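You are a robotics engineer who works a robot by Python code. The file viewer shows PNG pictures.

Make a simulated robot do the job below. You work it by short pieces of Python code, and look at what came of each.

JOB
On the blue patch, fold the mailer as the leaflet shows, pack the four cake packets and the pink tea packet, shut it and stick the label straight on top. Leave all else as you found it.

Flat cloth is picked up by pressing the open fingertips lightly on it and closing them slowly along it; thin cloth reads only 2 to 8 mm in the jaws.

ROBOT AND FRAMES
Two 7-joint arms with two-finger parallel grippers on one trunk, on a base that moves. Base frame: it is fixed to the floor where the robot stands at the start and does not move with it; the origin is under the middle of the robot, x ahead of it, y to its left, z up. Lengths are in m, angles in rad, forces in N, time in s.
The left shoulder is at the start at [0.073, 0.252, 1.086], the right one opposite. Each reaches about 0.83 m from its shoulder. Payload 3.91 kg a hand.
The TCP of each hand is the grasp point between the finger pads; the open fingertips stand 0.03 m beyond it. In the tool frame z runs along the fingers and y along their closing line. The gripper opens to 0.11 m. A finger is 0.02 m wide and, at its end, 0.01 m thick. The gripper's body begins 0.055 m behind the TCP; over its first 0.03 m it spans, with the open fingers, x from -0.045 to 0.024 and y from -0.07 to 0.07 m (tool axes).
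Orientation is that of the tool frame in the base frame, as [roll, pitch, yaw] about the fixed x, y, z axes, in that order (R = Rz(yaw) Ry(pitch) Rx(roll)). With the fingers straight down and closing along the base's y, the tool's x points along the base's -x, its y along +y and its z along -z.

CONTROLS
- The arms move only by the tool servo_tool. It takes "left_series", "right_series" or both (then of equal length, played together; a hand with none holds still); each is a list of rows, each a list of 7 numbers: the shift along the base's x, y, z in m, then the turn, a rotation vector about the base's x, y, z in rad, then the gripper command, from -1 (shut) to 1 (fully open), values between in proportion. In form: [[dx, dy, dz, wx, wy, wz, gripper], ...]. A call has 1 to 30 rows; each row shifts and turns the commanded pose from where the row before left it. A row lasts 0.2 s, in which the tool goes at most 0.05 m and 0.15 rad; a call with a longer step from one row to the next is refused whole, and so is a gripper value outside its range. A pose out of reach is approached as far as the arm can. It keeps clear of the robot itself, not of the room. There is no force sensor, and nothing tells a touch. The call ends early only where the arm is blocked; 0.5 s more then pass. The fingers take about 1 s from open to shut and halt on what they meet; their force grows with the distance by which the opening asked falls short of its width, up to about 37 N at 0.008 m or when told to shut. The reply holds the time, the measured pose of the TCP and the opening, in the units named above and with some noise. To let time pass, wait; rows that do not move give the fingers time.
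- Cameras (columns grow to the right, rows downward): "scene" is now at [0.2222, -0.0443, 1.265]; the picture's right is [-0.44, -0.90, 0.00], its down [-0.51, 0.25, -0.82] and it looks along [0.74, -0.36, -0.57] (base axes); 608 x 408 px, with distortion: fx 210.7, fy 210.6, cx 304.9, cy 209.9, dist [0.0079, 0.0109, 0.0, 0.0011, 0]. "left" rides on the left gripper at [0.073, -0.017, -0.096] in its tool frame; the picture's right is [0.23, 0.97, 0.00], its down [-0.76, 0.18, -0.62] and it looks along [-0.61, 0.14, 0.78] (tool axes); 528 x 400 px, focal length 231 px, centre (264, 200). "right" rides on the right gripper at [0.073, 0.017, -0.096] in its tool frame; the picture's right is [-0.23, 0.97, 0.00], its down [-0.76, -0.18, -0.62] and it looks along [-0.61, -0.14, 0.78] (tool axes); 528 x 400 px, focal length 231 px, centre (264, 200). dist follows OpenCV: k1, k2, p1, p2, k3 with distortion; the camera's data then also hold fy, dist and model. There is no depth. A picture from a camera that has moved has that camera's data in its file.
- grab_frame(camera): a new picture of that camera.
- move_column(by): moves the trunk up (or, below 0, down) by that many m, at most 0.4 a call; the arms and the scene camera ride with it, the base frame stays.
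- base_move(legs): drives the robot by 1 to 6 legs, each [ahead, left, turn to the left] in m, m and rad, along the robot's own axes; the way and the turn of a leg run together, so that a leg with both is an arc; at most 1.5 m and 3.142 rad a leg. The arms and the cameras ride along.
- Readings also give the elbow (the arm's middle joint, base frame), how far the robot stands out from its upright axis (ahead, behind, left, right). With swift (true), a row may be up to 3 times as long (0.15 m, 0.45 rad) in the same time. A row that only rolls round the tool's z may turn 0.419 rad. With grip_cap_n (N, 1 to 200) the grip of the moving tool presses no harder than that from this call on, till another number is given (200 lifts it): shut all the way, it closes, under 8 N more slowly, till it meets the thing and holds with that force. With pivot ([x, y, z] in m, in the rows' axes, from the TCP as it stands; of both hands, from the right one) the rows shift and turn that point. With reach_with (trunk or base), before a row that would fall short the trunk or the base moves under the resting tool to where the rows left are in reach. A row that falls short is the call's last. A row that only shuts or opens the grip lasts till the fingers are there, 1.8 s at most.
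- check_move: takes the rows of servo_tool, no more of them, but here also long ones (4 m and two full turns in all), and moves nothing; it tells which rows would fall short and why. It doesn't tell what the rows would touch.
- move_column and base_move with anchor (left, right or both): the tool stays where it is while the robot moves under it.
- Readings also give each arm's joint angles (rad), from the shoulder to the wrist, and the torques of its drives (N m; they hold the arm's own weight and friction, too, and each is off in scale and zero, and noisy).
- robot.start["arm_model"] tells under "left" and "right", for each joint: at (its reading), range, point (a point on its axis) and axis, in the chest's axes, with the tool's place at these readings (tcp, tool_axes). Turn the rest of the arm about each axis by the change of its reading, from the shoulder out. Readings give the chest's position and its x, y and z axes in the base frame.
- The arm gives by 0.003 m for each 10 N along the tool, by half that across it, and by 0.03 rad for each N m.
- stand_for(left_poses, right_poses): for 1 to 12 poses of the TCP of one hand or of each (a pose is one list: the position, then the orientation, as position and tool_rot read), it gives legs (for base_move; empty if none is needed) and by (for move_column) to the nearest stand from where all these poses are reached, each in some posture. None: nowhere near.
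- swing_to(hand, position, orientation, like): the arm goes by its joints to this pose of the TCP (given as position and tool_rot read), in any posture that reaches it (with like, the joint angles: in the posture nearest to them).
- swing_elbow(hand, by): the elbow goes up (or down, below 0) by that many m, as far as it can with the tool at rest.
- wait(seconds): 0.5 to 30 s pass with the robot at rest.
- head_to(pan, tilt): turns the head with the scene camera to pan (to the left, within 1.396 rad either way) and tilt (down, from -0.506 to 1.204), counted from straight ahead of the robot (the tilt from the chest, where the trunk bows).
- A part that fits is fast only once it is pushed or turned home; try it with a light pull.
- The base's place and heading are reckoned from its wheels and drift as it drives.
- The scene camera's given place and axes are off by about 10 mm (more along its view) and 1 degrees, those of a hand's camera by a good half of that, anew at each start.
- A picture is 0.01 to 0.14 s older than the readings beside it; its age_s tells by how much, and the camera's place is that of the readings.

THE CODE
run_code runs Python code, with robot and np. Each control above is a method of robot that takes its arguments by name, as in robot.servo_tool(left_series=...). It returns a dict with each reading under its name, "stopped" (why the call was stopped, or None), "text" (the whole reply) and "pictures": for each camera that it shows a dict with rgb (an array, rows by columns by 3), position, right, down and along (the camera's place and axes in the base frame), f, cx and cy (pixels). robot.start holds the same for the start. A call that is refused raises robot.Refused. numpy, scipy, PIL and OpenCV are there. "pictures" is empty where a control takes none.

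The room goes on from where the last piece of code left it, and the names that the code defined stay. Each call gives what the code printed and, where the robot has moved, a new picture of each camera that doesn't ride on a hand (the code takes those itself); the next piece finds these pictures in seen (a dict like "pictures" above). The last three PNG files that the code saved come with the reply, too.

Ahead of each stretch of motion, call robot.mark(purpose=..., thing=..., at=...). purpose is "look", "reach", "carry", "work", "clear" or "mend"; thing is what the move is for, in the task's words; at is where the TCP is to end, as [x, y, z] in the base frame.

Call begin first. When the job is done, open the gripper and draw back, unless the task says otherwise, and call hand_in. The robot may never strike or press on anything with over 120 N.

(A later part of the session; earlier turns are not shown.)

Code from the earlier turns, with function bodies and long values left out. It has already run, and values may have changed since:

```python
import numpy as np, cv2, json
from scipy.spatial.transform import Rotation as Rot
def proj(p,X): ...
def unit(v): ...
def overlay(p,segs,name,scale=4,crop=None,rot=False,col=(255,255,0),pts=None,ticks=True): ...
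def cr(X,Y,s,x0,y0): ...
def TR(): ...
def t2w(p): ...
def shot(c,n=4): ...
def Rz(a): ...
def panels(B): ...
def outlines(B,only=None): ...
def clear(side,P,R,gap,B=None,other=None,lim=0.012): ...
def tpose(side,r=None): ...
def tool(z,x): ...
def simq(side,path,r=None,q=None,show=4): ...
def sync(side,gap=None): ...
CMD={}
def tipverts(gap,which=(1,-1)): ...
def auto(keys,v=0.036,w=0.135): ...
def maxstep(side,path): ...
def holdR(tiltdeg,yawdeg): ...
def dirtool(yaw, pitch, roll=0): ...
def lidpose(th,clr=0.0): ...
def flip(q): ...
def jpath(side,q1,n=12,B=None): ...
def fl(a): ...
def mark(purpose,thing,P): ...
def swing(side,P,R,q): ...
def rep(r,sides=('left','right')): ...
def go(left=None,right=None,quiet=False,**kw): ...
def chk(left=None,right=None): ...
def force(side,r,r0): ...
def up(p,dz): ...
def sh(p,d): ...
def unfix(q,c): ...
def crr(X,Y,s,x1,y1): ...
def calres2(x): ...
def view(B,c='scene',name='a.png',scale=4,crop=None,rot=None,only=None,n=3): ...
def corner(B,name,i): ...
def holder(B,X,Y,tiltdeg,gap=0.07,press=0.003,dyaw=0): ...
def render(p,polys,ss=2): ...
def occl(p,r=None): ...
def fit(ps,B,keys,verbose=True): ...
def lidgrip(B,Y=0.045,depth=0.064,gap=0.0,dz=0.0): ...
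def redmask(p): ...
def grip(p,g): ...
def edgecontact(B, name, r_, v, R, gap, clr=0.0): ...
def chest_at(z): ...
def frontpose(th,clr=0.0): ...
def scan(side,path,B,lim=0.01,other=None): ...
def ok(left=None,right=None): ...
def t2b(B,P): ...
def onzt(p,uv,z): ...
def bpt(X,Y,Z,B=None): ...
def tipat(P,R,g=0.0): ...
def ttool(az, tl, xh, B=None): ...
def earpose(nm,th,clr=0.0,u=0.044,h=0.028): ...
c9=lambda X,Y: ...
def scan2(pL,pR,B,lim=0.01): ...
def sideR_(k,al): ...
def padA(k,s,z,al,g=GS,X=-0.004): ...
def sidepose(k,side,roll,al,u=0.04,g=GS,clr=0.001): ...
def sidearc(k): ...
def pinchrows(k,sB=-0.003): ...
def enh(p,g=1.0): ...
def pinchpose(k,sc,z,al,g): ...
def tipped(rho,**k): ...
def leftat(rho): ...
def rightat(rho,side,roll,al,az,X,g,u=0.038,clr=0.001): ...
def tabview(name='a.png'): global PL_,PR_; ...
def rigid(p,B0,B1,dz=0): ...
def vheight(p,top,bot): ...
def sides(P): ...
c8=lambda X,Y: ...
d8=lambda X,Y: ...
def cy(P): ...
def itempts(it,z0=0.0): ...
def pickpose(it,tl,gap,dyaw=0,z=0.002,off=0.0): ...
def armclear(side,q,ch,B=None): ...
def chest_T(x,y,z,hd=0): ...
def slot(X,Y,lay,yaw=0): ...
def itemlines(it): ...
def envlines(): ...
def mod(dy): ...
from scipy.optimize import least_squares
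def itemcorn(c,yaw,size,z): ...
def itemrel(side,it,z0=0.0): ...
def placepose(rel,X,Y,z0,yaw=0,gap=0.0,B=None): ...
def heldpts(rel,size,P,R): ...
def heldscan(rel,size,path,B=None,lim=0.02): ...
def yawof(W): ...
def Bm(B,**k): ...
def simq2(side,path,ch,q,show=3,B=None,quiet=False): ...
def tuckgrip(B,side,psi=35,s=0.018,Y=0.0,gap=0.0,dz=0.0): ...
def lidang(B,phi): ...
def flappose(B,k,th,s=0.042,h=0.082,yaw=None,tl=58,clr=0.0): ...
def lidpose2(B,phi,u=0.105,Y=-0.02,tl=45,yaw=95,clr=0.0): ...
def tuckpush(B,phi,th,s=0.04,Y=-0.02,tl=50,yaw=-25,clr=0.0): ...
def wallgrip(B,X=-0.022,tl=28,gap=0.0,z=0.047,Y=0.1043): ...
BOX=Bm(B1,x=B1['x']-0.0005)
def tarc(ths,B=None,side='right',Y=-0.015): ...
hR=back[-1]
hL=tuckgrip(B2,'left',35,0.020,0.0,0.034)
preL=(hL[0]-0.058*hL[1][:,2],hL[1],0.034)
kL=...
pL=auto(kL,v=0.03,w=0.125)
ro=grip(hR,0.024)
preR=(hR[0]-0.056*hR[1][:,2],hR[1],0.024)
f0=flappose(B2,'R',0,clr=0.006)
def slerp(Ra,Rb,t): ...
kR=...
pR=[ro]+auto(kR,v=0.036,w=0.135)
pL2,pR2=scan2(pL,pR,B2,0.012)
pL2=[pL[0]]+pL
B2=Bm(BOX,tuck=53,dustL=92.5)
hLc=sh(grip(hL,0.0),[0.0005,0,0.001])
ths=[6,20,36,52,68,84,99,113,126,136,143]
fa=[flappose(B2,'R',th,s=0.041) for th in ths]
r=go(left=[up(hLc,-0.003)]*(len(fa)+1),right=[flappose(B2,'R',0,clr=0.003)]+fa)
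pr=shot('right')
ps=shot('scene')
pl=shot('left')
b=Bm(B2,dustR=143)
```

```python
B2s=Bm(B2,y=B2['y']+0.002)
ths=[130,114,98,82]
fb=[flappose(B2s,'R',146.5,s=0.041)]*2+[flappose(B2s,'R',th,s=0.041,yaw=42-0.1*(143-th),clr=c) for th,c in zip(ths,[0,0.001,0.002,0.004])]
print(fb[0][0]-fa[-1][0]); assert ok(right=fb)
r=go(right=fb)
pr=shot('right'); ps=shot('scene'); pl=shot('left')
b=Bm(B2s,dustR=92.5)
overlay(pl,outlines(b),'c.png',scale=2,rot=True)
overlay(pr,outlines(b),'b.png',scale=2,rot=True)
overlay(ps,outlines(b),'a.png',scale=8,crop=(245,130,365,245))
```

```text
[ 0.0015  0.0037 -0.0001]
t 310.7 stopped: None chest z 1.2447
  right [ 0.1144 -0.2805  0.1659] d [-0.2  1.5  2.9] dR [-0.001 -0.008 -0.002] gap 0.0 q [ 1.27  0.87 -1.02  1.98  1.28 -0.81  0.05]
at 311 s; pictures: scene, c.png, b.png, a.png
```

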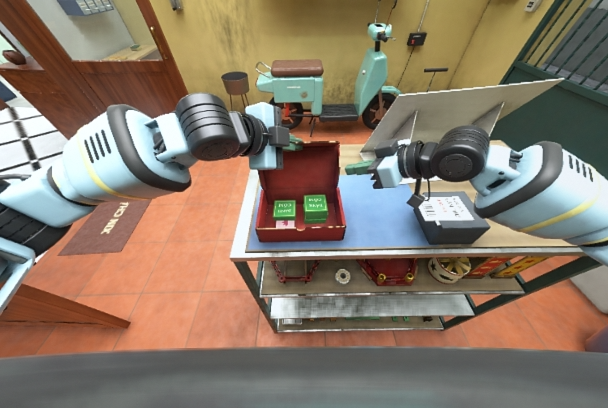

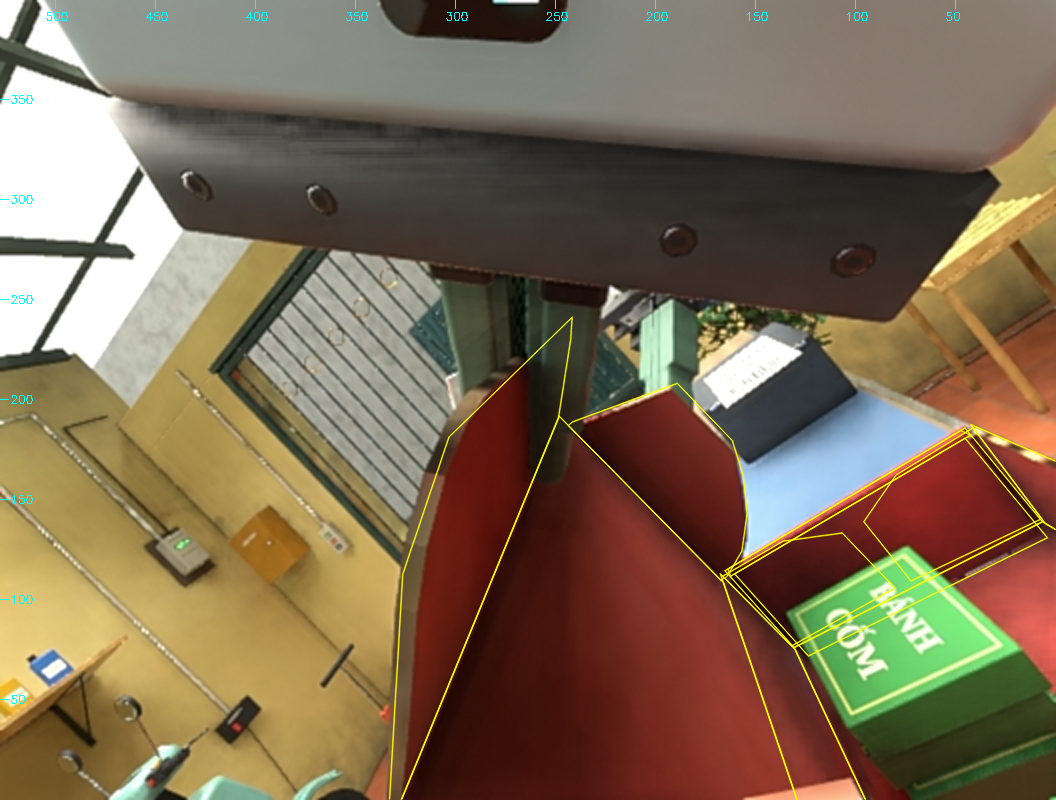

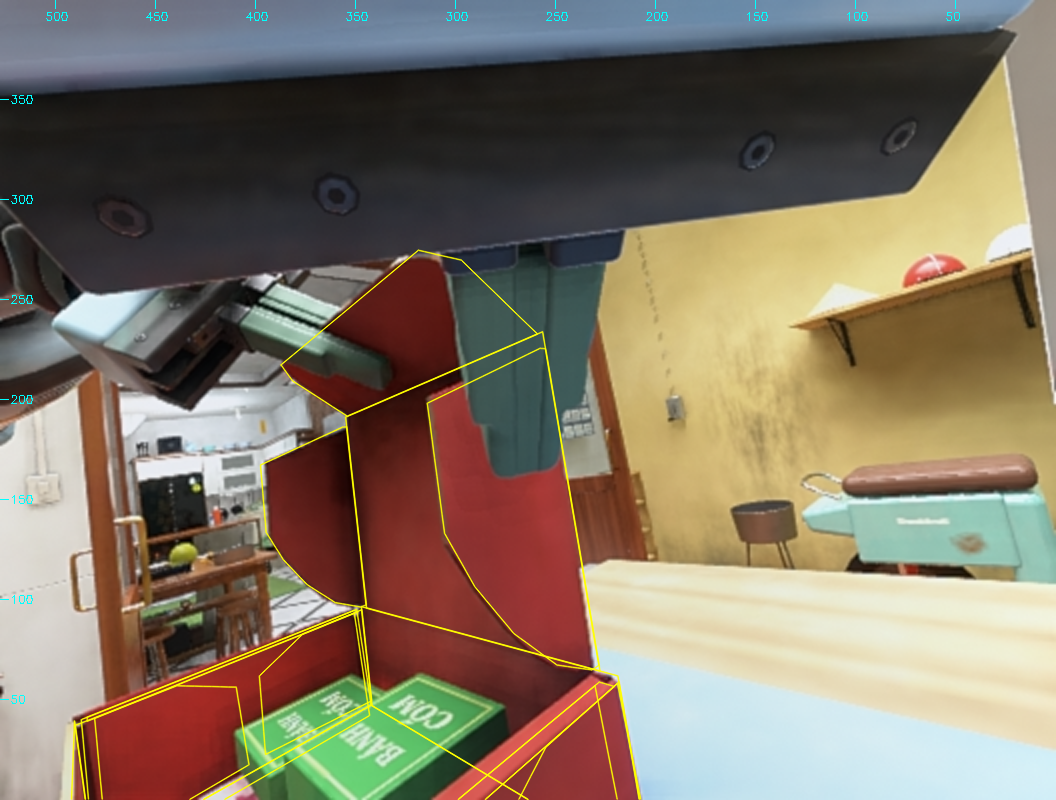

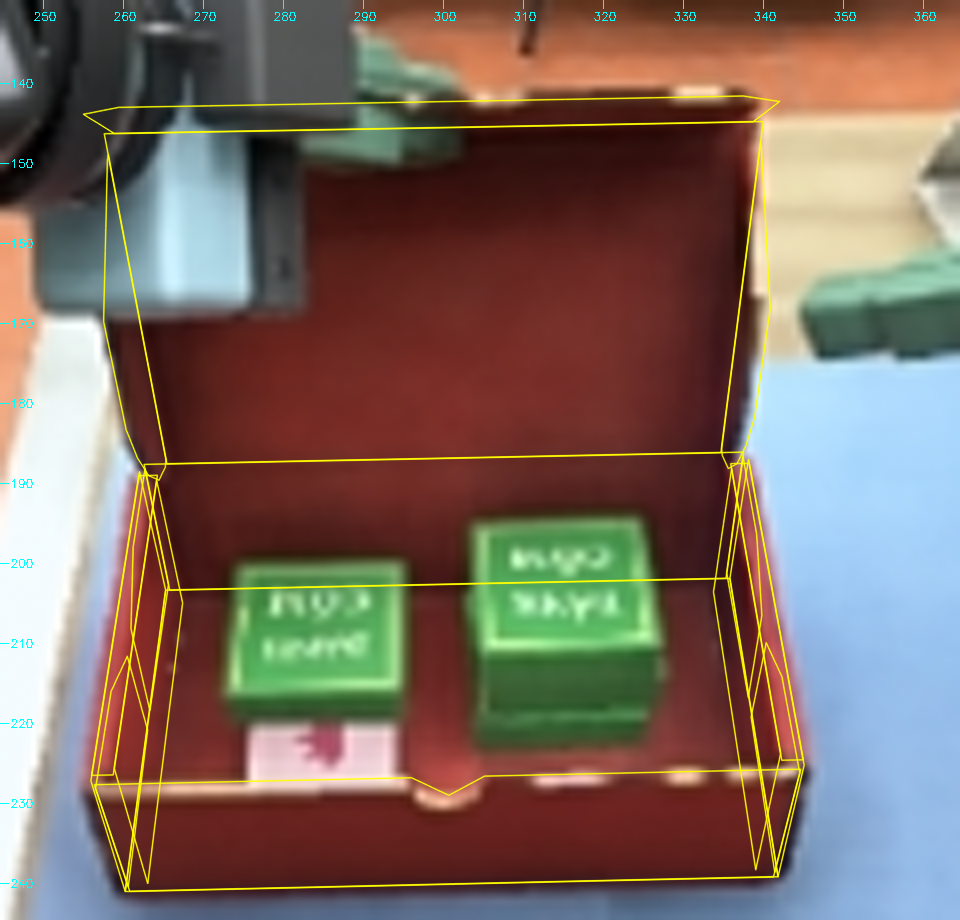

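```python
BOX=Bm(BOX,x=BOX['x']-0.0008,y=BOX['y']+0.0025,tuck=53,dustL=92.5,dustR=95)
def Bp(phi,th=53,B=None):
    B=B or BOX
    return Bm(B,lid=lidang(B,phi),tuck=th)
def carry_on(name,pose,B0,B1):
    O0,F0=panels(B0)[name][0]; O1,F1=panels(B1)[name][0]; D=F1@F0.T
    return (O1+D@(pose[0]-O0),D@pose[1],pose[2])
def rowscan(LL,RR,BB,lim=0.012,skip=()):
    print(maxstep('left',LL),maxstep('right',RR))
    for i,(l,r_,b) in enumerate(zip(LL,RR,BB)):
        f=lambda s:' '.join(x for x in s.split() if not any(x.startswith(k) for k in skip))
        a=f(clear('left',l[0],l[1],l[2],b,r_,lim)); c=f(clear('right',r_[0],r_[1],r_[2],b,None,lim))
        if a or c: print(i,'L',a,'| R',c)
PLm,RLm=tpose('left'); hLm=(PLm,RLm,0.0)
print(PLm-CMD['left'][0])
phis=[90,86,81,75,69,63,58,55,55,55]
LL=[carry_on('tuck',hLm,Bp(92.5),Bp(p)) for p in phis]
a55=lidpose2(BOX,55,Y=-0.012,clr=0.001)
kR=[CMD['right'],(np.array([0.125,-0.288,0.205]),slerp(CMD['right'][1],a55[1],0.35),0.0),(np.array([0.14,-0.245,0.225]),slerp(CMD['right'][1],a55[1],0.75),0.0),sh(a55,[0.014,-0.012,0.016]),a55]
RR=auto(kR,v=0.028,w=0.12); print(len(RR))
while len(RR)>len(LL): LL.append(LL[-1]); phis.append(55)
while len(RR)<len(LL): RR=[RR[0]]+RR
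BB=[Bp(p) for p in phis]
rowscan(LL,RR,BB,0.02,skip=('tip/tuck:1.','finger/tuck:1.','tip/tuck:0.','finger/tuck:0.'))
print(ok(left=LL,right=RR)); simq('left',LL,show=4); simq('right',RR,show=4)
```

```text
[-0.0003  0.0012  0.0004]
10
(np.float64(0.017), np.float64(0.105), 10) (np.float64(0.024), np.float64(0.1), 10)
0 L tip/lid:12.3 tip/tuck:-0.6 finger/tuck:-0.7 body/tuck:17.2 | R tip/dustR:16.4
1 L tip/lid:12.3 tip/tuck:-0.6 finger/tuck:-0.7 body/tuck:17.2 | R tip/dustR:19.1
2 L tip/lid:12.3 tip/tuck:-0.6 finger/tuck:-0.7 body/tuck:17.2 | R tip/lid:19.7 tip/tuck:18.3
3 L tip/lid:12.3 tip/tuck:-0.6 finger/tuck:-0.7 body/tuck:17.2 | R tip/lid:14.3 tip/tuck:16.0 tip/dustR:18.8
4 L tip/lid:12.3 tip/tuck:-0.6 finger/tuck:-0.7 body/tuck:17.2 | R tip/lid:17.6 tip/tuck:18.4
5 L tip/lid:12.3 tip/tuck:-0.6 finger/tuck:-0.7 body/tuck:17.2 | R 
6 L tip/lid:12.3 tip/tuck:-0.6 finger/tuck:-0.7 body/tuck:17.2 | R 
7 L tip/lid:12.3 tip/tuck:-0.6 finger/tuck:-0.7 body/tuck:17.2 | R 
8 L tip/lid:12.3 tip/tuck:-0.6 finger/tuck:-0.7 body/tuck:17.2 | R 
9 L tip/lid:12.3 tip/tuck:-0.6 finger/tuck:-0.7 body/tuck:17.2 | R tip/lid:0.2 finger/lid:9.0 tip/tuck:13.4 finger/tuck:10.7
True
0 [ 1.53  0.6  -1.21  2.    0.81 -1.   -0.42] err 0.0 0.0 elb [-0.09  0.26  0.23]
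4 [ 1.3   0.66 -1.24  2.26  0.17 -1.   -0.3 ] err 0.0 0.0 elb [-0.12  0.28  0.17]
8 [ 1.1   0.67 -1.29  2.31 -0.3  -0.94 -0.27] err 0.0 0.0 elb [-0.15  0.28  0.13]
9 [ 1.1   0.67 -1.29  2.31 -0.3  -0.94 -0.27] err 0.0 0.0 elb [-0.15  0.28  0.13]
0 [ 1.31  0.87 -1.    1.93  1.45 -0.88 -0.12] err 0.0 0.0 elb [-0.17 -0.64  0.2 ]
4 [ 1.48  0.66 -0.97  1.6   1.78 -1.22 -0.58] err 0.0 0.0 elb [-0.11 -0.59  0.23]
8 [ 1.52  0.43 -1.05  1.41  1.81 -1.36 -0.77] err 0.0 0.0 elb [-0.07 -0.52  0.23]
9 [ 1.49  0.44 -1.07  1.48  1.78 -1.31 -0.73] err 0.0 0.0 elb [-0.08 -0.52  0.22]
at 311 s; pictures: scene
```

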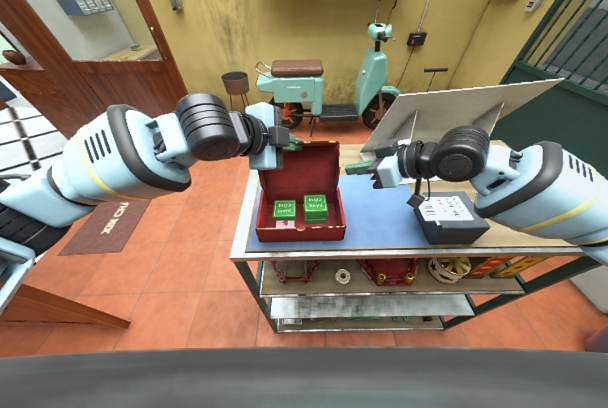

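```python
mark('work','mailer: close the lid',a55[0])
r=go(left=LL,right=RR)
pr=shot('right'); ps=shot('scene'); pl=shot('left')
b=Bp(55)
overlay(pl,outlines(b),'c.png',scale=2,rot=True)
overlay(pr,outlines(b),'b.png',scale=2,rot=True)
overlay(ps,outlines(b),'a.png',scale=8,crop=(245,130,365,245))
```

```text
t 313.7 stopped: None chest z 1.2446
  left [ 0.0442 -0.1303  0.1734] d [-2.6 -2.4  1.5] dR [ 0.002 -0.011  0.002] gap 0.0024 q [ 1.12  0.67 -1.31  2.32 -0.32 -0.95 -0.25]
  right [ 0.1171 -0.1759  0.175 ] d [ 2.9  0.4 -2.2] dR [ 0.004 -0.004 -0.003] gap 0.0 q [ 1.5   0.44 -1.08  1.46  1.78 -1.3  -0.74]
at 314 s; pictures: scene, c.png, b.png, a.png
```

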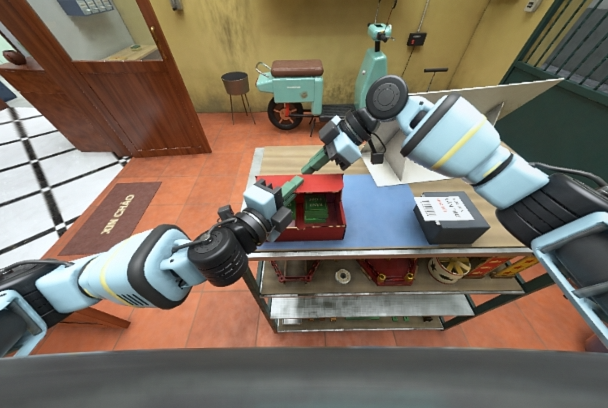

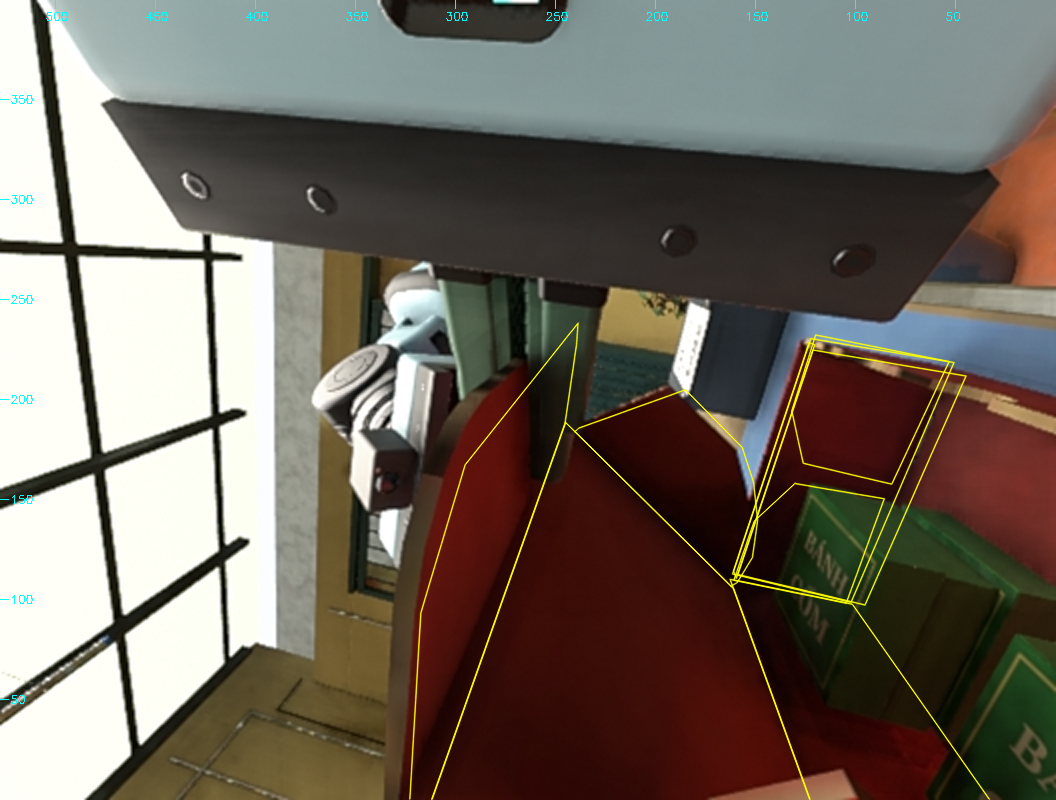

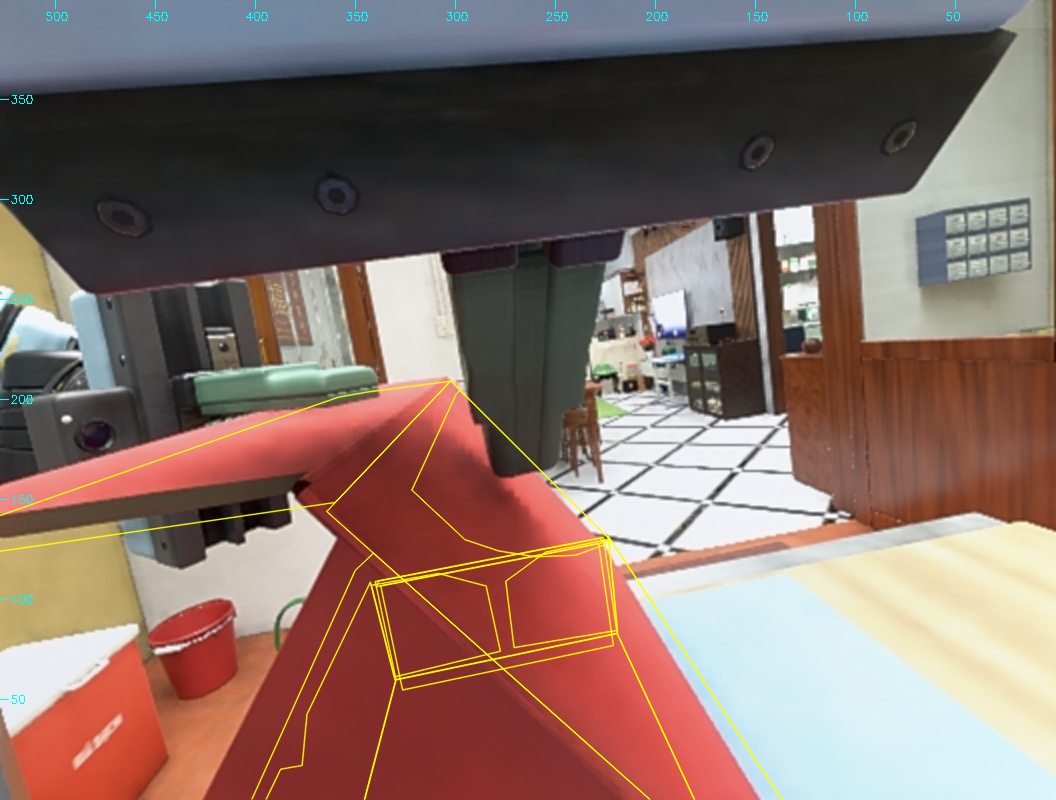

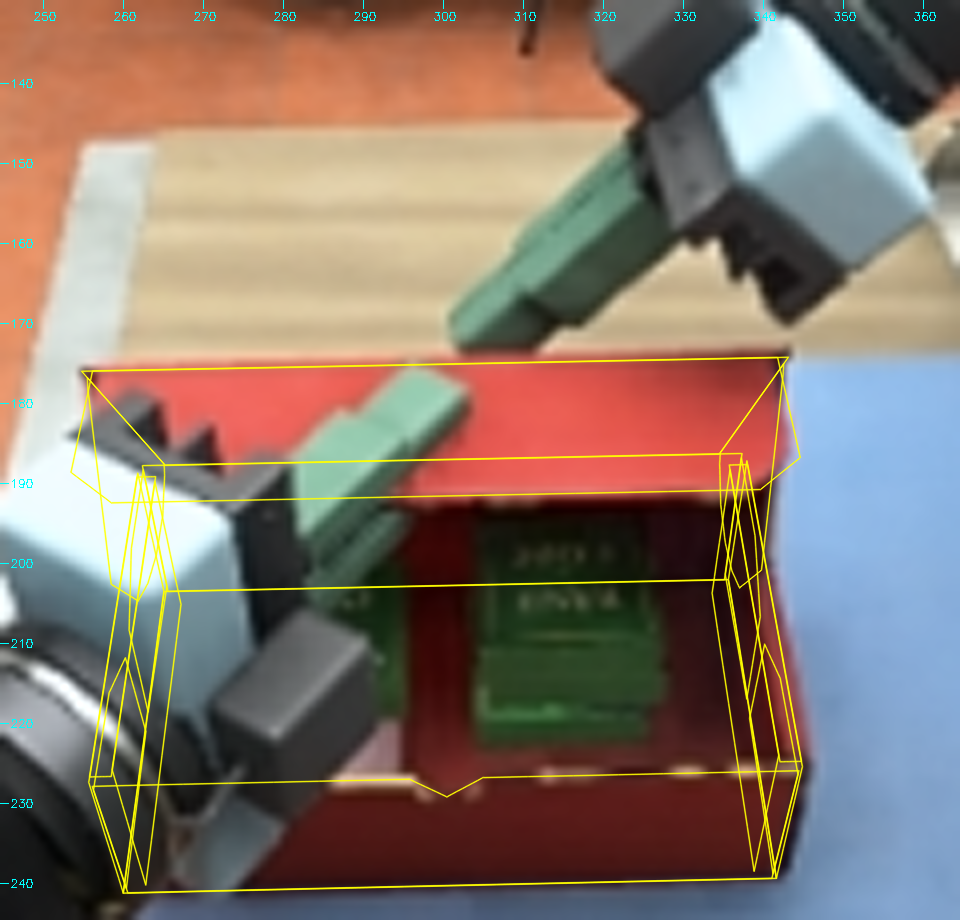

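```python
b=Bp(55)
b2=fit([ps,pl,pr],b,['x','y','yaw','lid','tuck','back'])
print(b2)
overlay(pl,outlines(b2),'c.png',scale=2,rot=True)
overlay(pr,outlines(b2),'b.png',scale=2,rot=True)
overlay(ps,outlines(b2),'a.png',scale=8,crop=(245,150,365,255))
```

```text
{'x': 0.0966, 'y': -0.1475, 'yaw': -0.3, 'lid': 27.6, 'tuck': 56.1, 'back': 95.2}
{'x': 0.0966, 'y': -0.1475, 'yaw': -0.3, 'z': 0.0012, 'front': 88, 'back': 95.2, 'lid': 27.6, 'tuck': 56.1, 'earFL': 90, 'earFR': 90, 'earBL': 90, 'earBR': 90, 'sideL': 90, 'sideR': 90, 'rollL': 180, 'rollR': 180, 'dustL': 92.5, 'dustR': 95, 'roll': 0, 'pitch': 0}
at 314 s; pictures: c.png, b.png, a.png
```

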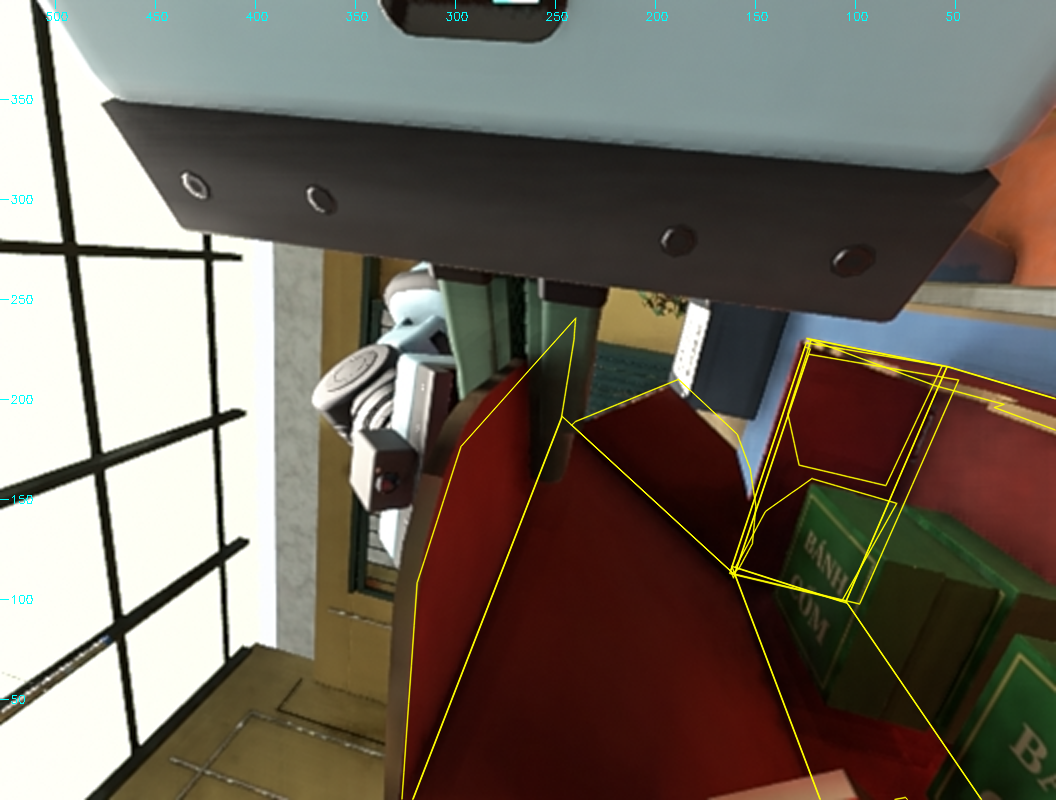

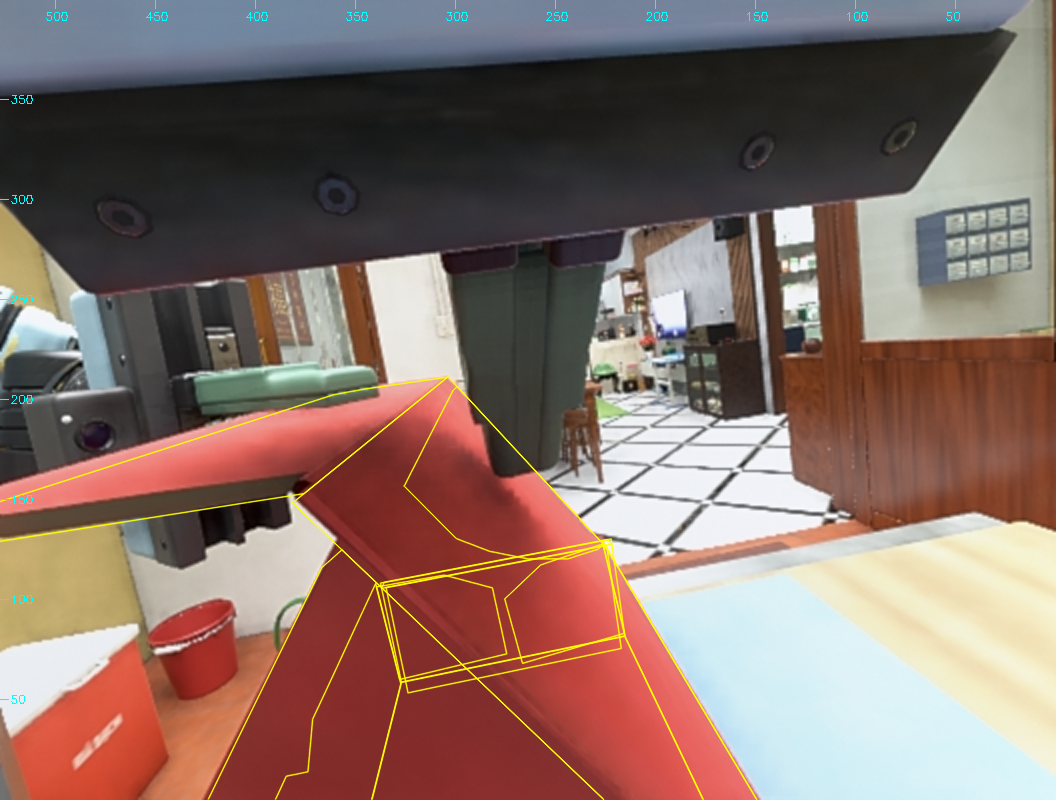

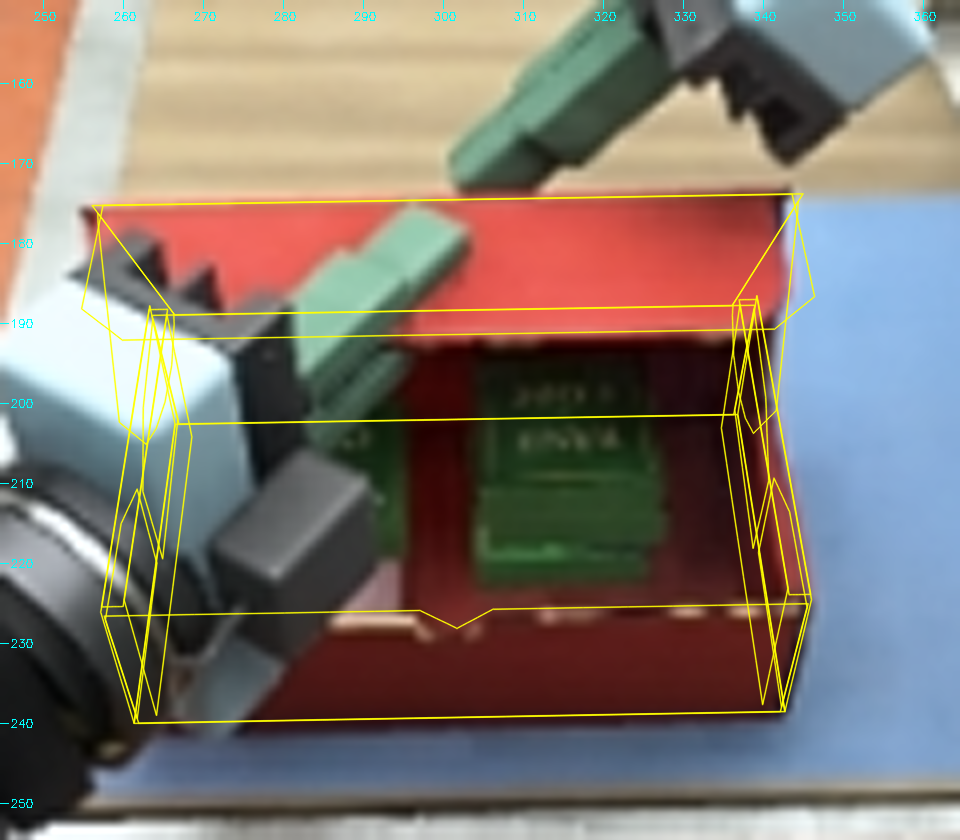

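```python
BOX=Bm(BOX,x=0.0935,y=-0.1455,back=91,yaw=-0.2)
tv=np.asarray(tipverts(0.0,(1,-1))) if True else None; print(tv)
def vtouch(R,pt,n,gap=0.0,clr=0.0):
    V=np.asarray(tipverts(gap,(1,-1)))@R.T; v=V[np.argmin(V@n)]
    return pt+clr*n-v
def pushR(al=15,psi=35,B=None):
    B=B or BOX; a=np.radians(al); s=np.radians(psi)
    t=np.array([-np.cos(a),0,np.sin(a)]); yv=np.array([0,1.,0])
    return Rz(np.radians(B['yaw']))@tool(-np.cos(s)*t-np.sin(s)*yv, np.cos(s)*yv-np.sin(s)*t)
print(np.round(Rz(0.5),2))
def tpush(phi,th,s=0.046,Y=-0.010,clr=0.0,al=15,B=None):
    b=Bp(phi,th,B); O,F=panels(b)['tuck'][0]; n=-F[:,2]; R=pushR(al,35,B)
    return (vtouch(R,O+s*F[:,0]+Y*F[:,1]+0.00125*n,n,0.0,clr),R,0.0)
print(np.round(pushR(),3)); print(np.round(CMD['left'][1],3))
for phi,th,s in [(34,55,0.048),(34,80,0.047),(34,104,0.045),(24,104,0.043),(21,103,0.038)]:
    p=tpush(phi,th,s); a=lidpose2(BOX,phi,Y=-0.012)
    print(phi,th,np.round(p[0],4),clear('left',p[0],p[1],0.0,Bp(phi,th),a,0.03))
```

```text
[[ 0.0093  0.      0.0303]
 [ 0.0093  0.007   0.0303]
 [ 0.0093  0.0095  0.026 ]
 [-0.0093  0.      0.0303]
 [-0.0093  0.007   0.0303]
 [-0.0093  0.0095  0.026 ]
 [ 0.0093 -0.      0.0303]
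 [ 0.0093 -0.007   0.0303]
 [ 0.0093 -0.0095  0.026 ]
 [-0.0093 -0.      0.0303]
 [-0.0093 -0.007   0.0303]
 [-0.0093 -0.0095  0.026 ]]
[[ 0.88 -0.48  0.  ]
 [ 0.48  0.88  0.  ]
 [ 0.    0.    1.  ]]
[[ 0.557  0.259  0.789]
 [ 0.817 -0.001 -0.576]
 [-0.148  0.966 -0.212]]
[[ 0.575  0.042  0.817]
 [ 0.818  0.003 -0.575]
 [-0.027  0.999 -0.033]]
34 55 [-0.0201 -0.1453  0.1349] tip/tuck:0.6 finger/tuck:19.5
34 80 [-0.0084 -0.1454  0.118 ] tip/tuck:1.1 finger/tuck:21.3
34 104 [ 0.0086 -0.1454  0.109 ] tip/front:29.5 tip/lid:28.1 tip/tuck:1.4 finger/tuck:24.1
24 104 [ 0.0019 -0.1454  0.0756] body/table:28.7 tip/front:-4.0 finger/front:18.4 tip/tuck:1.4 finger/tuck:24.2
21 103 [ 0.0015 -0.1454  0.074 ] body/table:27.9 tip/front:-3.6 finger/front:18.4 tip/tuck:1.4 finger/tuck:23.8
at 314 s; pictures: none, as the robot has not moved
```

```python
AL=5
for phi,th,s in [(34,55,0.048),(34,80,0.047),(34,104,0.045),(24,104,0.043),(21,103,0.037)]:
    p=tpush(phi,th,s,al=AL); a=lidpose2(BOX,phi,Y=-0.012)
    print(phi,th,np.round(p[0],4),clear('left',p[0],p[1],0.0,Bp(phi,th),a,0.03))
sync('right',0.0)
L0=CMD['left']; d=L0[1][:,2]
Rp=pushR(AL)
LL=[grip(L0,0.022),(L0[0]-0.03*d+[0,0,0.002],L0[1],0.022),(L0[0]-0.06*d+[0,0,0.004],L0[1],0.022),(L0[0]-0.068*d+[0,0,0.016],Rp,0.0)]
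land=tpush(34,55,0.047,clr=0.004,al=AL)
P3=LL[-1][0]
for t,dx in [(0.1,-0.003),(0.3,-0.006),(0.55,-0.006),(0.8,-0.003),(1.0,0)]:
    LL.append((P3+(land[0]-P3)*t+[dx,0,0],Rp,0.0))
phis=[57,57,57,55,50,44,38.5,35,34]
RR=[lidpose2(BOX,p,Y=-0.012) for p in phis]
BB=[Bp(p,54) for p in phis]
print(RR[0][0]-CMD['right'][0])
rowscan(LL,RR,BB,0.02,skip=('finger/lid','xx'))
print(ok(left=LL,right=RR))
seq=LL+[tpush(phi,th,s,al=AL) for phi,th,s in [(34,80,0.047),(34,104,0.045),(24,104,0.043),(21,103,0.037)]]
print(ok(left=seq)); simq('left',seq,show=4)
```

```text
34 55 [-0.0185 -0.1478  0.1321] tip/tuck:0.8 finger/tuck:15.3
34 80 [-0.0105 -0.1454  0.113 ] tip/tuck:0.9 finger/tuck:20.2
34 104 [ 0.0065 -0.1454  0.1041] tip/front:28.4 finger/front:27.9 tip/lid:29.2 tip/tuck:1.0 finger/tuck:22.5
24 104 [ 0.0034 -0.1454  0.0841] body/table:23.3 tip/front:8.3 finger/front:16.7 tip/lid:26.1 tip/tuck:1.5 finger/tuck:24.1
21 103 [ 0.0032 -0.1454  0.0836] body/table:22.8 tip/front:7.7 finger/front:16.8 tip/lid:20.2 tip/tuck:1.5 finger/tuck:24.5 tip/hand:26.6
[-0.0043 -0.0018  0.0042]
(np.float64(0.03), np.float64(0.045), 9) (np.float64(0.011), np.float64(0.006), 9)
0 L tip/lid:14.9 tip/tuck:8.3 finger/tuck:8.1 body/tuck:17.3 | R tip/lid:-0.5 tip/tuck:12.2 finger/tuck:9.4
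1 L tip/tuck:10.1 finger/tuck:12.0 | R tip/lid:-0.5 tip/tuck:12.2 finger/tuck:9.4
2 L tip/tuck:12.4 | R tip/lid:-0.5 tip/tuck:12.2 finger/tuck:9.4
3 L tip/tuck:13.1 | R tip/lid:-0.3 tip/tuck:12.6 finger/tuck:9.9
4 L tip/tuck:14.5 | R tip/lid:0.2 tip/tuck:13.6 finger/tuck:11.2
5 L tip/tuck:17.2 | R tip/lid:0.3 tip/tuck:14.5 finger/tuck:12.9
6 L tip/tuck:16.8 | R tip/lid:-0.3 tip/tuck:15.1 finger/tuck:14.5
7 L tip/tuck:11.2 | R tip/lid:-0.1 tip/tuck:15.4 finger/tuck:15.4
8 L tip/tuck:2.9 finger/tuck:15.8 | R tip/lid:-0.0 tip/tuck:15.5 finger/tuck:15.7
left hand would fall short: row 4 (row 4: joint 4 at its end (1 is at the shoulder); short by 0.013 m and 0.035 rad; another posture of the arm reaches the last pose; with reach_with the robot looks for a place from which the rows are in reach)
False
left hand would fall short: row 4 (row 4: joint 4 at its end (1 is at the shoulder); short by 0.013 m and 0.035 rad; another posture of the arm reaches the last pose; with reach_with the robot looks for a place from which the rows are in reach)
False
0 [ 1.12  0.67 -1.31  2.31 -0.31 -0.94 -0.25] err 0.0 0.0 elb [-0.15  0.28  0.13]
4 [ 1.05  0.79 -1.28  2.51 -0.29 -1.01 -0.27] err 0.0106 0.021 elb [-0.18  0.32  0.13]
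8 [ 0.95  0.6  -1.37  2.42 -0.45 -1.08 -0.31] err 0.0 0.0 elb [-0.17  0.26  0.08]
12 [ 0.87  0.62 -1.38  2.26 -0.59 -0.92 -0.2 ] err 0.0 0.0 elb [-0.19  0.27  0.07]
at 314 s; pictures: scene
```

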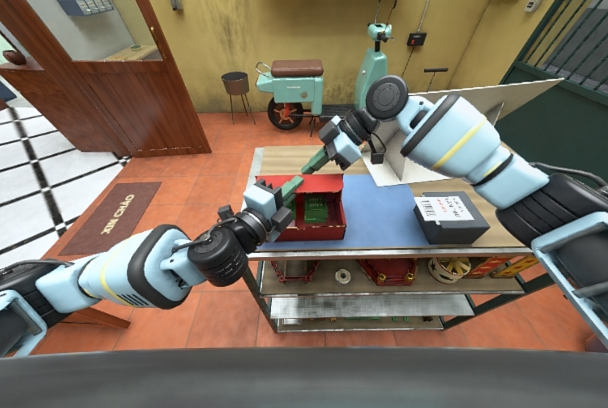

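```python
LL=[grip(L0,0.022),(L0[0]+[-0.026,-0.005,0.002],L0[1],0.022),(L0[0]+[-0.05,-0.012,0.004],L0[1],0.022),(L0[0]+[-0.057,-0.018,0.016],Rp,0.0)]
P3=LL[-1][0]
for t,dx in [(0.1,-0.002),(0.3,-0.003),(0.55,-0.003),(0.8,-0.002),(1.0,0)]:
    LL.append((P3+(land[0]-P3)*t+[dx,0,0],Rp,0.0))
RR[0]=sh(RR[0],[0.002,0,-0.002])
rowscan(LL,RR,BB,0.02,skip=('finger/lid','xx'))
seq=LL+[tpush(phi,th,s,al=AL) for phi,th,s in [(34,80,0.047),(34,104,0.045),(24,104,0.043),(21,103,0.037)]]
print(ok(left=seq,right=RR+[RR[-1]]*4)); simq('left',seq,show=2)
```

```text
(np.float64(0.027), np.float64(0.045), 9) (np.float64(0.011), np.float64(0.006), 9)
0 L tip/lid:14.9 tip/tuck:8.3 finger/tuck:8.1 body/tuck:17.3 | R tip/lid:0.5 tip/tuck:14.4 finger/tuck:11.2
1 L tip/tuck:9.1 finger/tuck:12.0 | R tip/lid:-0.5 tip/tuck:12.2 finger/tuck:9.4
2 L tip/tuck:13.0 | R tip/lid:-0.5 tip/tuck:12.2 finger/tuck:9.4
3 L tip/tuck:13.2 | R tip/lid:-0.3 tip/tuck:12.6 finger/tuck:9.9
4 L tip/tuck:12.8 | R tip/lid:0.2 tip/tuck:13.6 finger/tuck:11.2
5 L tip/tuck:15.3 | R tip/lid:0.3 tip/tuck:14.5 finger/tuck:12.9
6 L tip/tuck:15.1 | R tip/lid:-0.3 tip/tuck:15.1 finger/tuck:14.5
7 L tip/tuck:10.5 finger/tuck:19.8 | R tip/lid:-0.1 tip/tuck:15.4 finger/tuck:15.4
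8 L tip/tuck:2.9 finger/tuck:15.8 | R tip/lid:-0.0 tip/tuck:15.5 finger/tuck:15.7
True
0 [ 1.12  0.67 -1.31  2.31 -0.31 -0.94 -0.25] err 0.0 0.0 elb [-0.15  0.28  0.13]
2 [ 1.07  0.63 -1.35  2.44 -0.36 -1.1  -0.3 ] err 0.0 0.0 elb [-0.15  0.27  0.11]
4 [ 1.1   0.59 -1.35  2.48 -0.29 -1.18 -0.32] err 0.0 0.0 elb [-0.14  0.26  0.12]
6 [ 1.04  0.6  -1.38  2.45 -0.38 -1.15 -0.3 ] err 0.0 0.0 elb [-0.15  0.26  0.1 ]
8 [ 0.99  0.61 -1.41  2.42 -0.46 -1.1  -0.27] err 0.0 0.0 elb [-0.16  0.26  0.09]
10 [ 0.96  0.63 -1.41  2.3  -0.53 -0.97 -0.19] err 0.0 0.0 elb [-0.17  0.27  0.09]
12 [ 0.92  0.63 -1.43  2.26 -0.6  -0.94 -0.16] err 0.0 0.0 elb [-0.18  0.27  0.08]
at 314 s; pictures: scene
```

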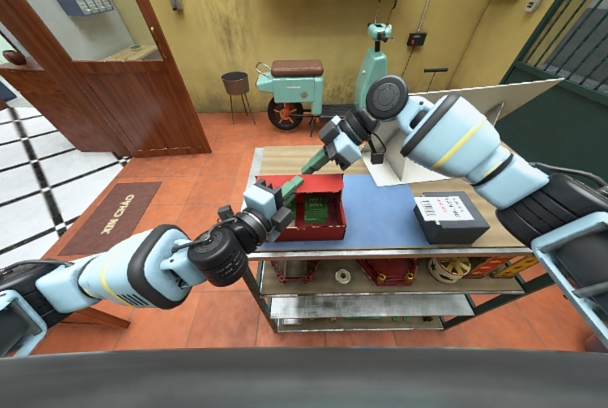

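```python
UA=0.0995; YA=-0.0105
RR=[lidpose2(BOX,p,u=UA,Y=YA) for p in phis]
print(RR[0][0]-CMD['right'][0])
assert ok(left=LL,right=RR)
mark('work','mailer: close the lid and tuck its flap in',RR[-1][0])
r=go(left=LL,right=RR)
pr=shot('right'); ps=shot('scene'); pl=shot('left')
b=Bp(34,54)
overlay(pl,outlines(b),'c.png',scale=2,rot=True)
overlay(pr,outlines(b),'b.png',scale=2,rot=True)
overlay(ps,outlines(b),'a.png',scale=8,crop=(245,150,365,255))
```

```text
[-0.0013 -0.0003 -0.0005]
t 316.7 stopped: None chest z 1.2445
  left [-0.0188 -0.1494  0.1355] d [ 0.2 -1.6 -0.7] dR [ 0.002  0.005 -0.001] gap 0.0 q [ 0.98  0.6  -1.4   2.41 -0.46 -1.1  -0.28]
  right [ 0.0831 -0.1769  0.153 ] d [-1.5 -0.6  3.9] dR [-0.004 -0.001 -0.003] gap 0.0 q [ 1.44  0.5  -1.09  1.63  1.74 -1.25 -0.66]
at 317 s; pictures: scene, c.png, b.png, a.png
```

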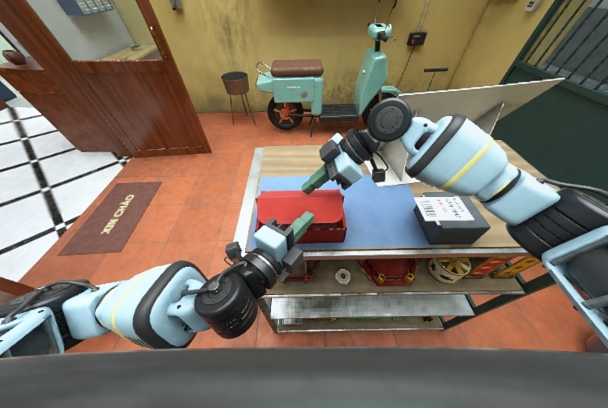

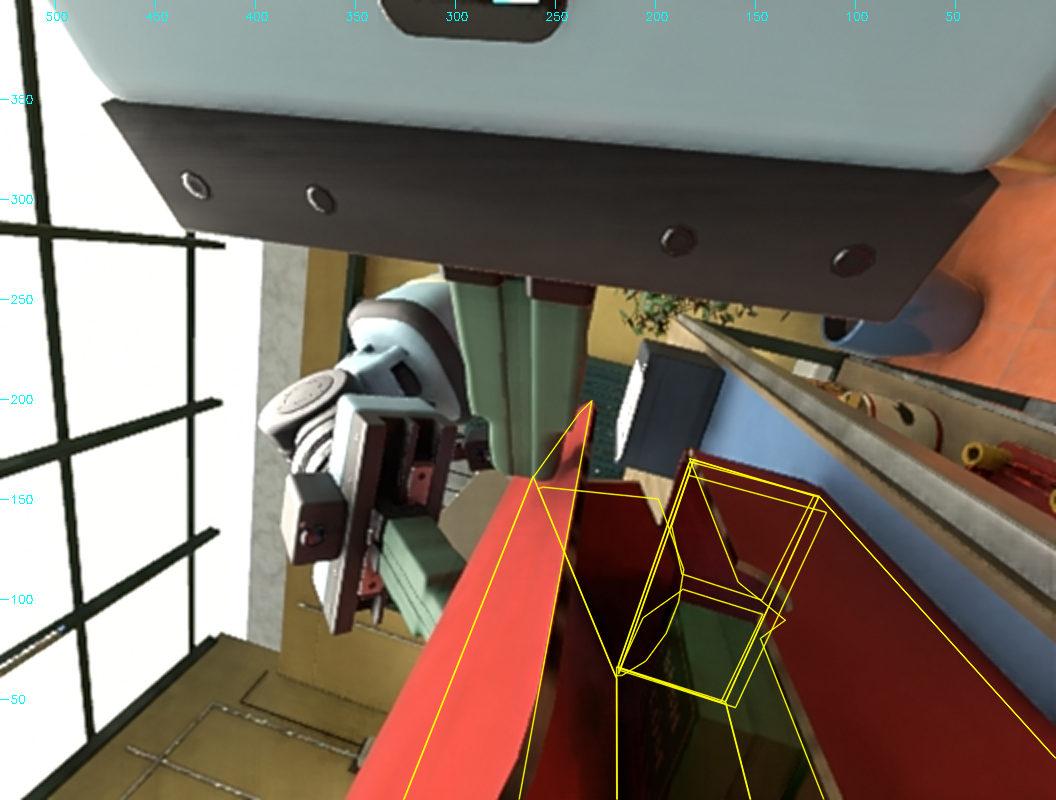

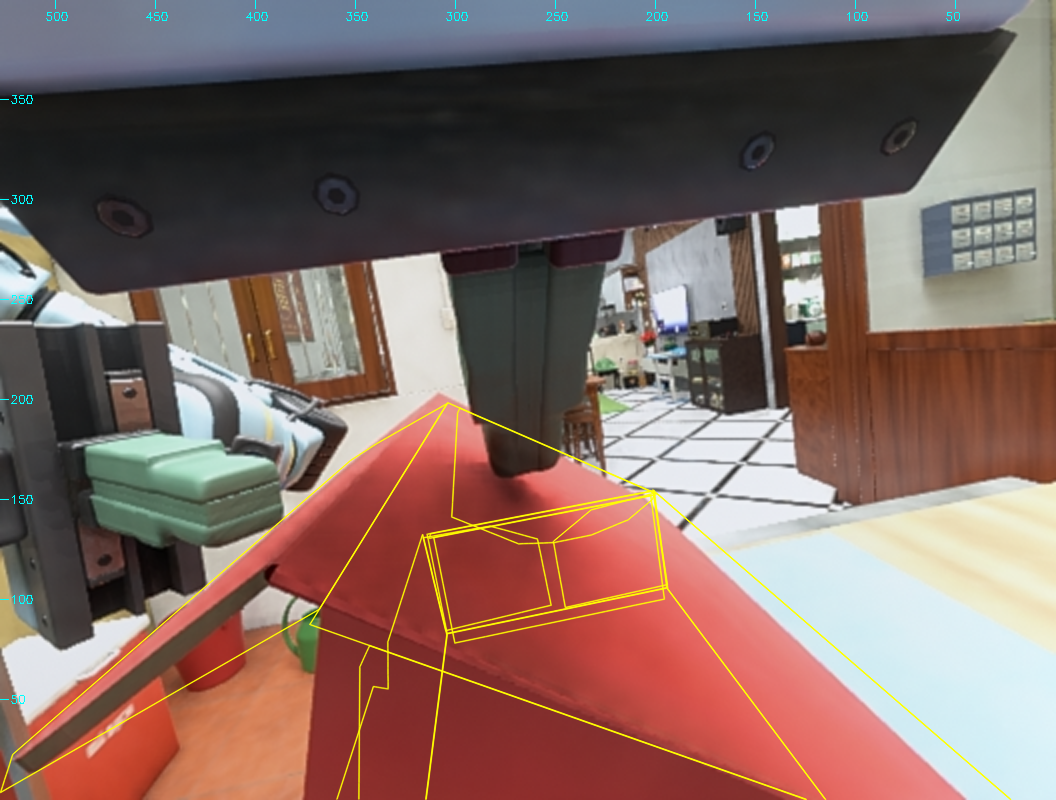

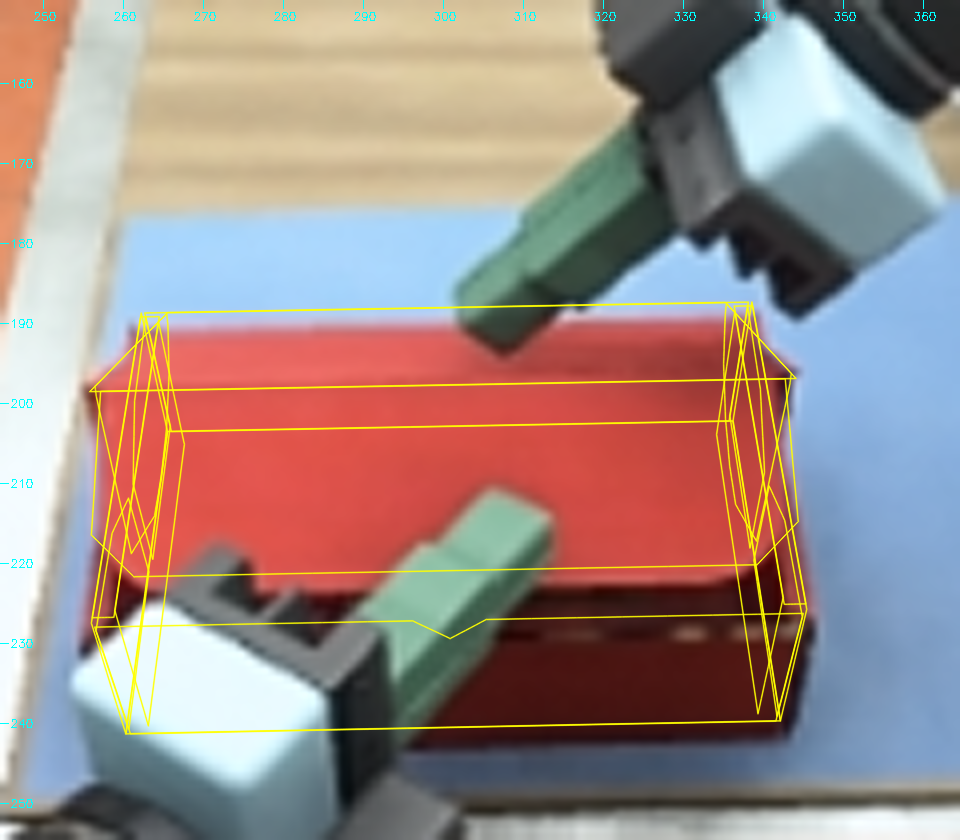

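```python
def pp_(B,name,u,v,out=0.0):
    O,F=panels(B)[name][0]; return O+u*F[:,0]+v*F[:,1]-out*F[:,2]
def pj(p,Pt):
    return np.asarray(proj(p,t2w(Pt))).reshape(-1)[:2]
def manfit(B,keys,obs,lines=(),verbose=True,prior=None):
    sc={k:(0.001 if k in 'xyz' else 1.0) for k in keys}
    def mk(v): return Bm(B,**{k:B[k]+v[i]*sc[k] for i,k in enumerate(keys)})
    def res(v):
        b=mk(v); out=[]
        for p,uv,name,u,vv,o in obs: out+=list(pj(p,pp_(b,name,u,vv,o))-np.array(uv))
        for p,uv,name,a,c,o in lines:
            A=pj(p,pp_(b,name,*a,o)); C=pj(p,pp_(b,name,*c,o)); t=unit(C-A); out.append((np.array(uv)-A)@np.array([-t[1],t[0]]))
        if prior:
            for i,k in enumerate(keys):
                if k in prior: out.append(v[i]/prior[k])
        return np.array(out)
    s=least_squares(res,np.zeros(len(keys)),loss='soft_l1',f_scale=1.0); b=mk(s.x)
    if verbose: print({k:round(float(b[k]),4) for k in keys},'phi',round(180-b['back']-b['lid'],1),'res',np.round(res(s.x),1))
    return b
H=lambda X,Y:crr(X,Y,2,528,400)
S=lambda X,Y:cr(X,Y,8,245,150)
print(pj(pr,pp_(b,'lid',0.129,-0.098)),H(310,624))
obs=[(pr,H(268,570),'lid',0.129,-0.098,0.00125),(pr,H(441,393),'lid',0.129,0.098,0.00125),(pl,H(688,451),'sideR',0.0625,0.067*(1 if pp_(b,'sideR',0,0.067)[0]<0.09 else -1),0.00125),
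     (ps,S(84,385),'lid',0.129,0.098,0.00125),(ps,S(798,368),'lid',0.129,-0.098,0.00125)]
lines=[(pr,H(685,533),'lid',(0,-0.05),(0,0.098),0.00125),(pr,H(965,799),'lid',(0,-0.05),(0,0.098),0.00125),
       (pr,H(20,755),'tuck',(0,-0.095),(0.04,-0.095),0.00125),
       (pl,H(588,403),'tuck',(0.054,-0.08),(0.054,0.05),0.0),(pl,H(540,720),'tuck',(0.054,-0.08),(0.054,0.05),0.0),
       (pl,H(1055,715),'front',(0,-0.05),(0,0.1),0.00125),(pl,H(825,497),'front',(0,-0.05),(0,0.1),0.00125),(pl,H(825,745),'front',(0.063,-0.05),(0.063,0.1),0.0),
       (ps,S(140,328),'lid',(0,-0.09),(0,0.09),0.00125),(ps,S(750,316),'lid',(0,-0.09),(0,0.09),0.00125),(ps,S(560,592),'tuck',(0.054,-0.08),(0.054,0.05),0.0),
       (ps,S(690,633),'front',(0.063,-0.05),(0.063,0.1),0.0),(ps,S(450,750),'front',(0,-0.05),(0,0.1),0.00125),(ps,S(780,741),'front',(0,-0.05),(0,0.1),0.00125)]
b3=manfit(Bp(37,54),['x','y','yaw','lid','tuck','back','front'],obs,lines,prior={'back':2,'front':2})
overlay(pl,outlines(b3),'c.png',scale=2,rot=True)
overlay(pr,outlines(b3),'b.png',scale=2,rot=True)
overlay(ps,outlines(b3),'a.png',scale=8,crop=(245,150,365,255))
```

```text
[372.581   87.2426] (372.25, 87.25)
{'x': 0.0877, 'y': -0.1459, 'yaw': 0.158, 'lid': 48.9813, 'tuck': 65.9216, 'back': 93.489, 'front': 87.7972} phi 37.5 res [-0.1 -0.1  1.7  1.5 -1.3  0.3  0.1 -0.3  0.6 -0.3  0.4 -1.6 -0.9  2.4
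  0.4  0.5 -4.1 -0.  -0.1 -0.3 -2.6  0.4  0.6  0.5  1.2 -0.1]
at 317 s; pictures: c.png, b.png, a.png
```

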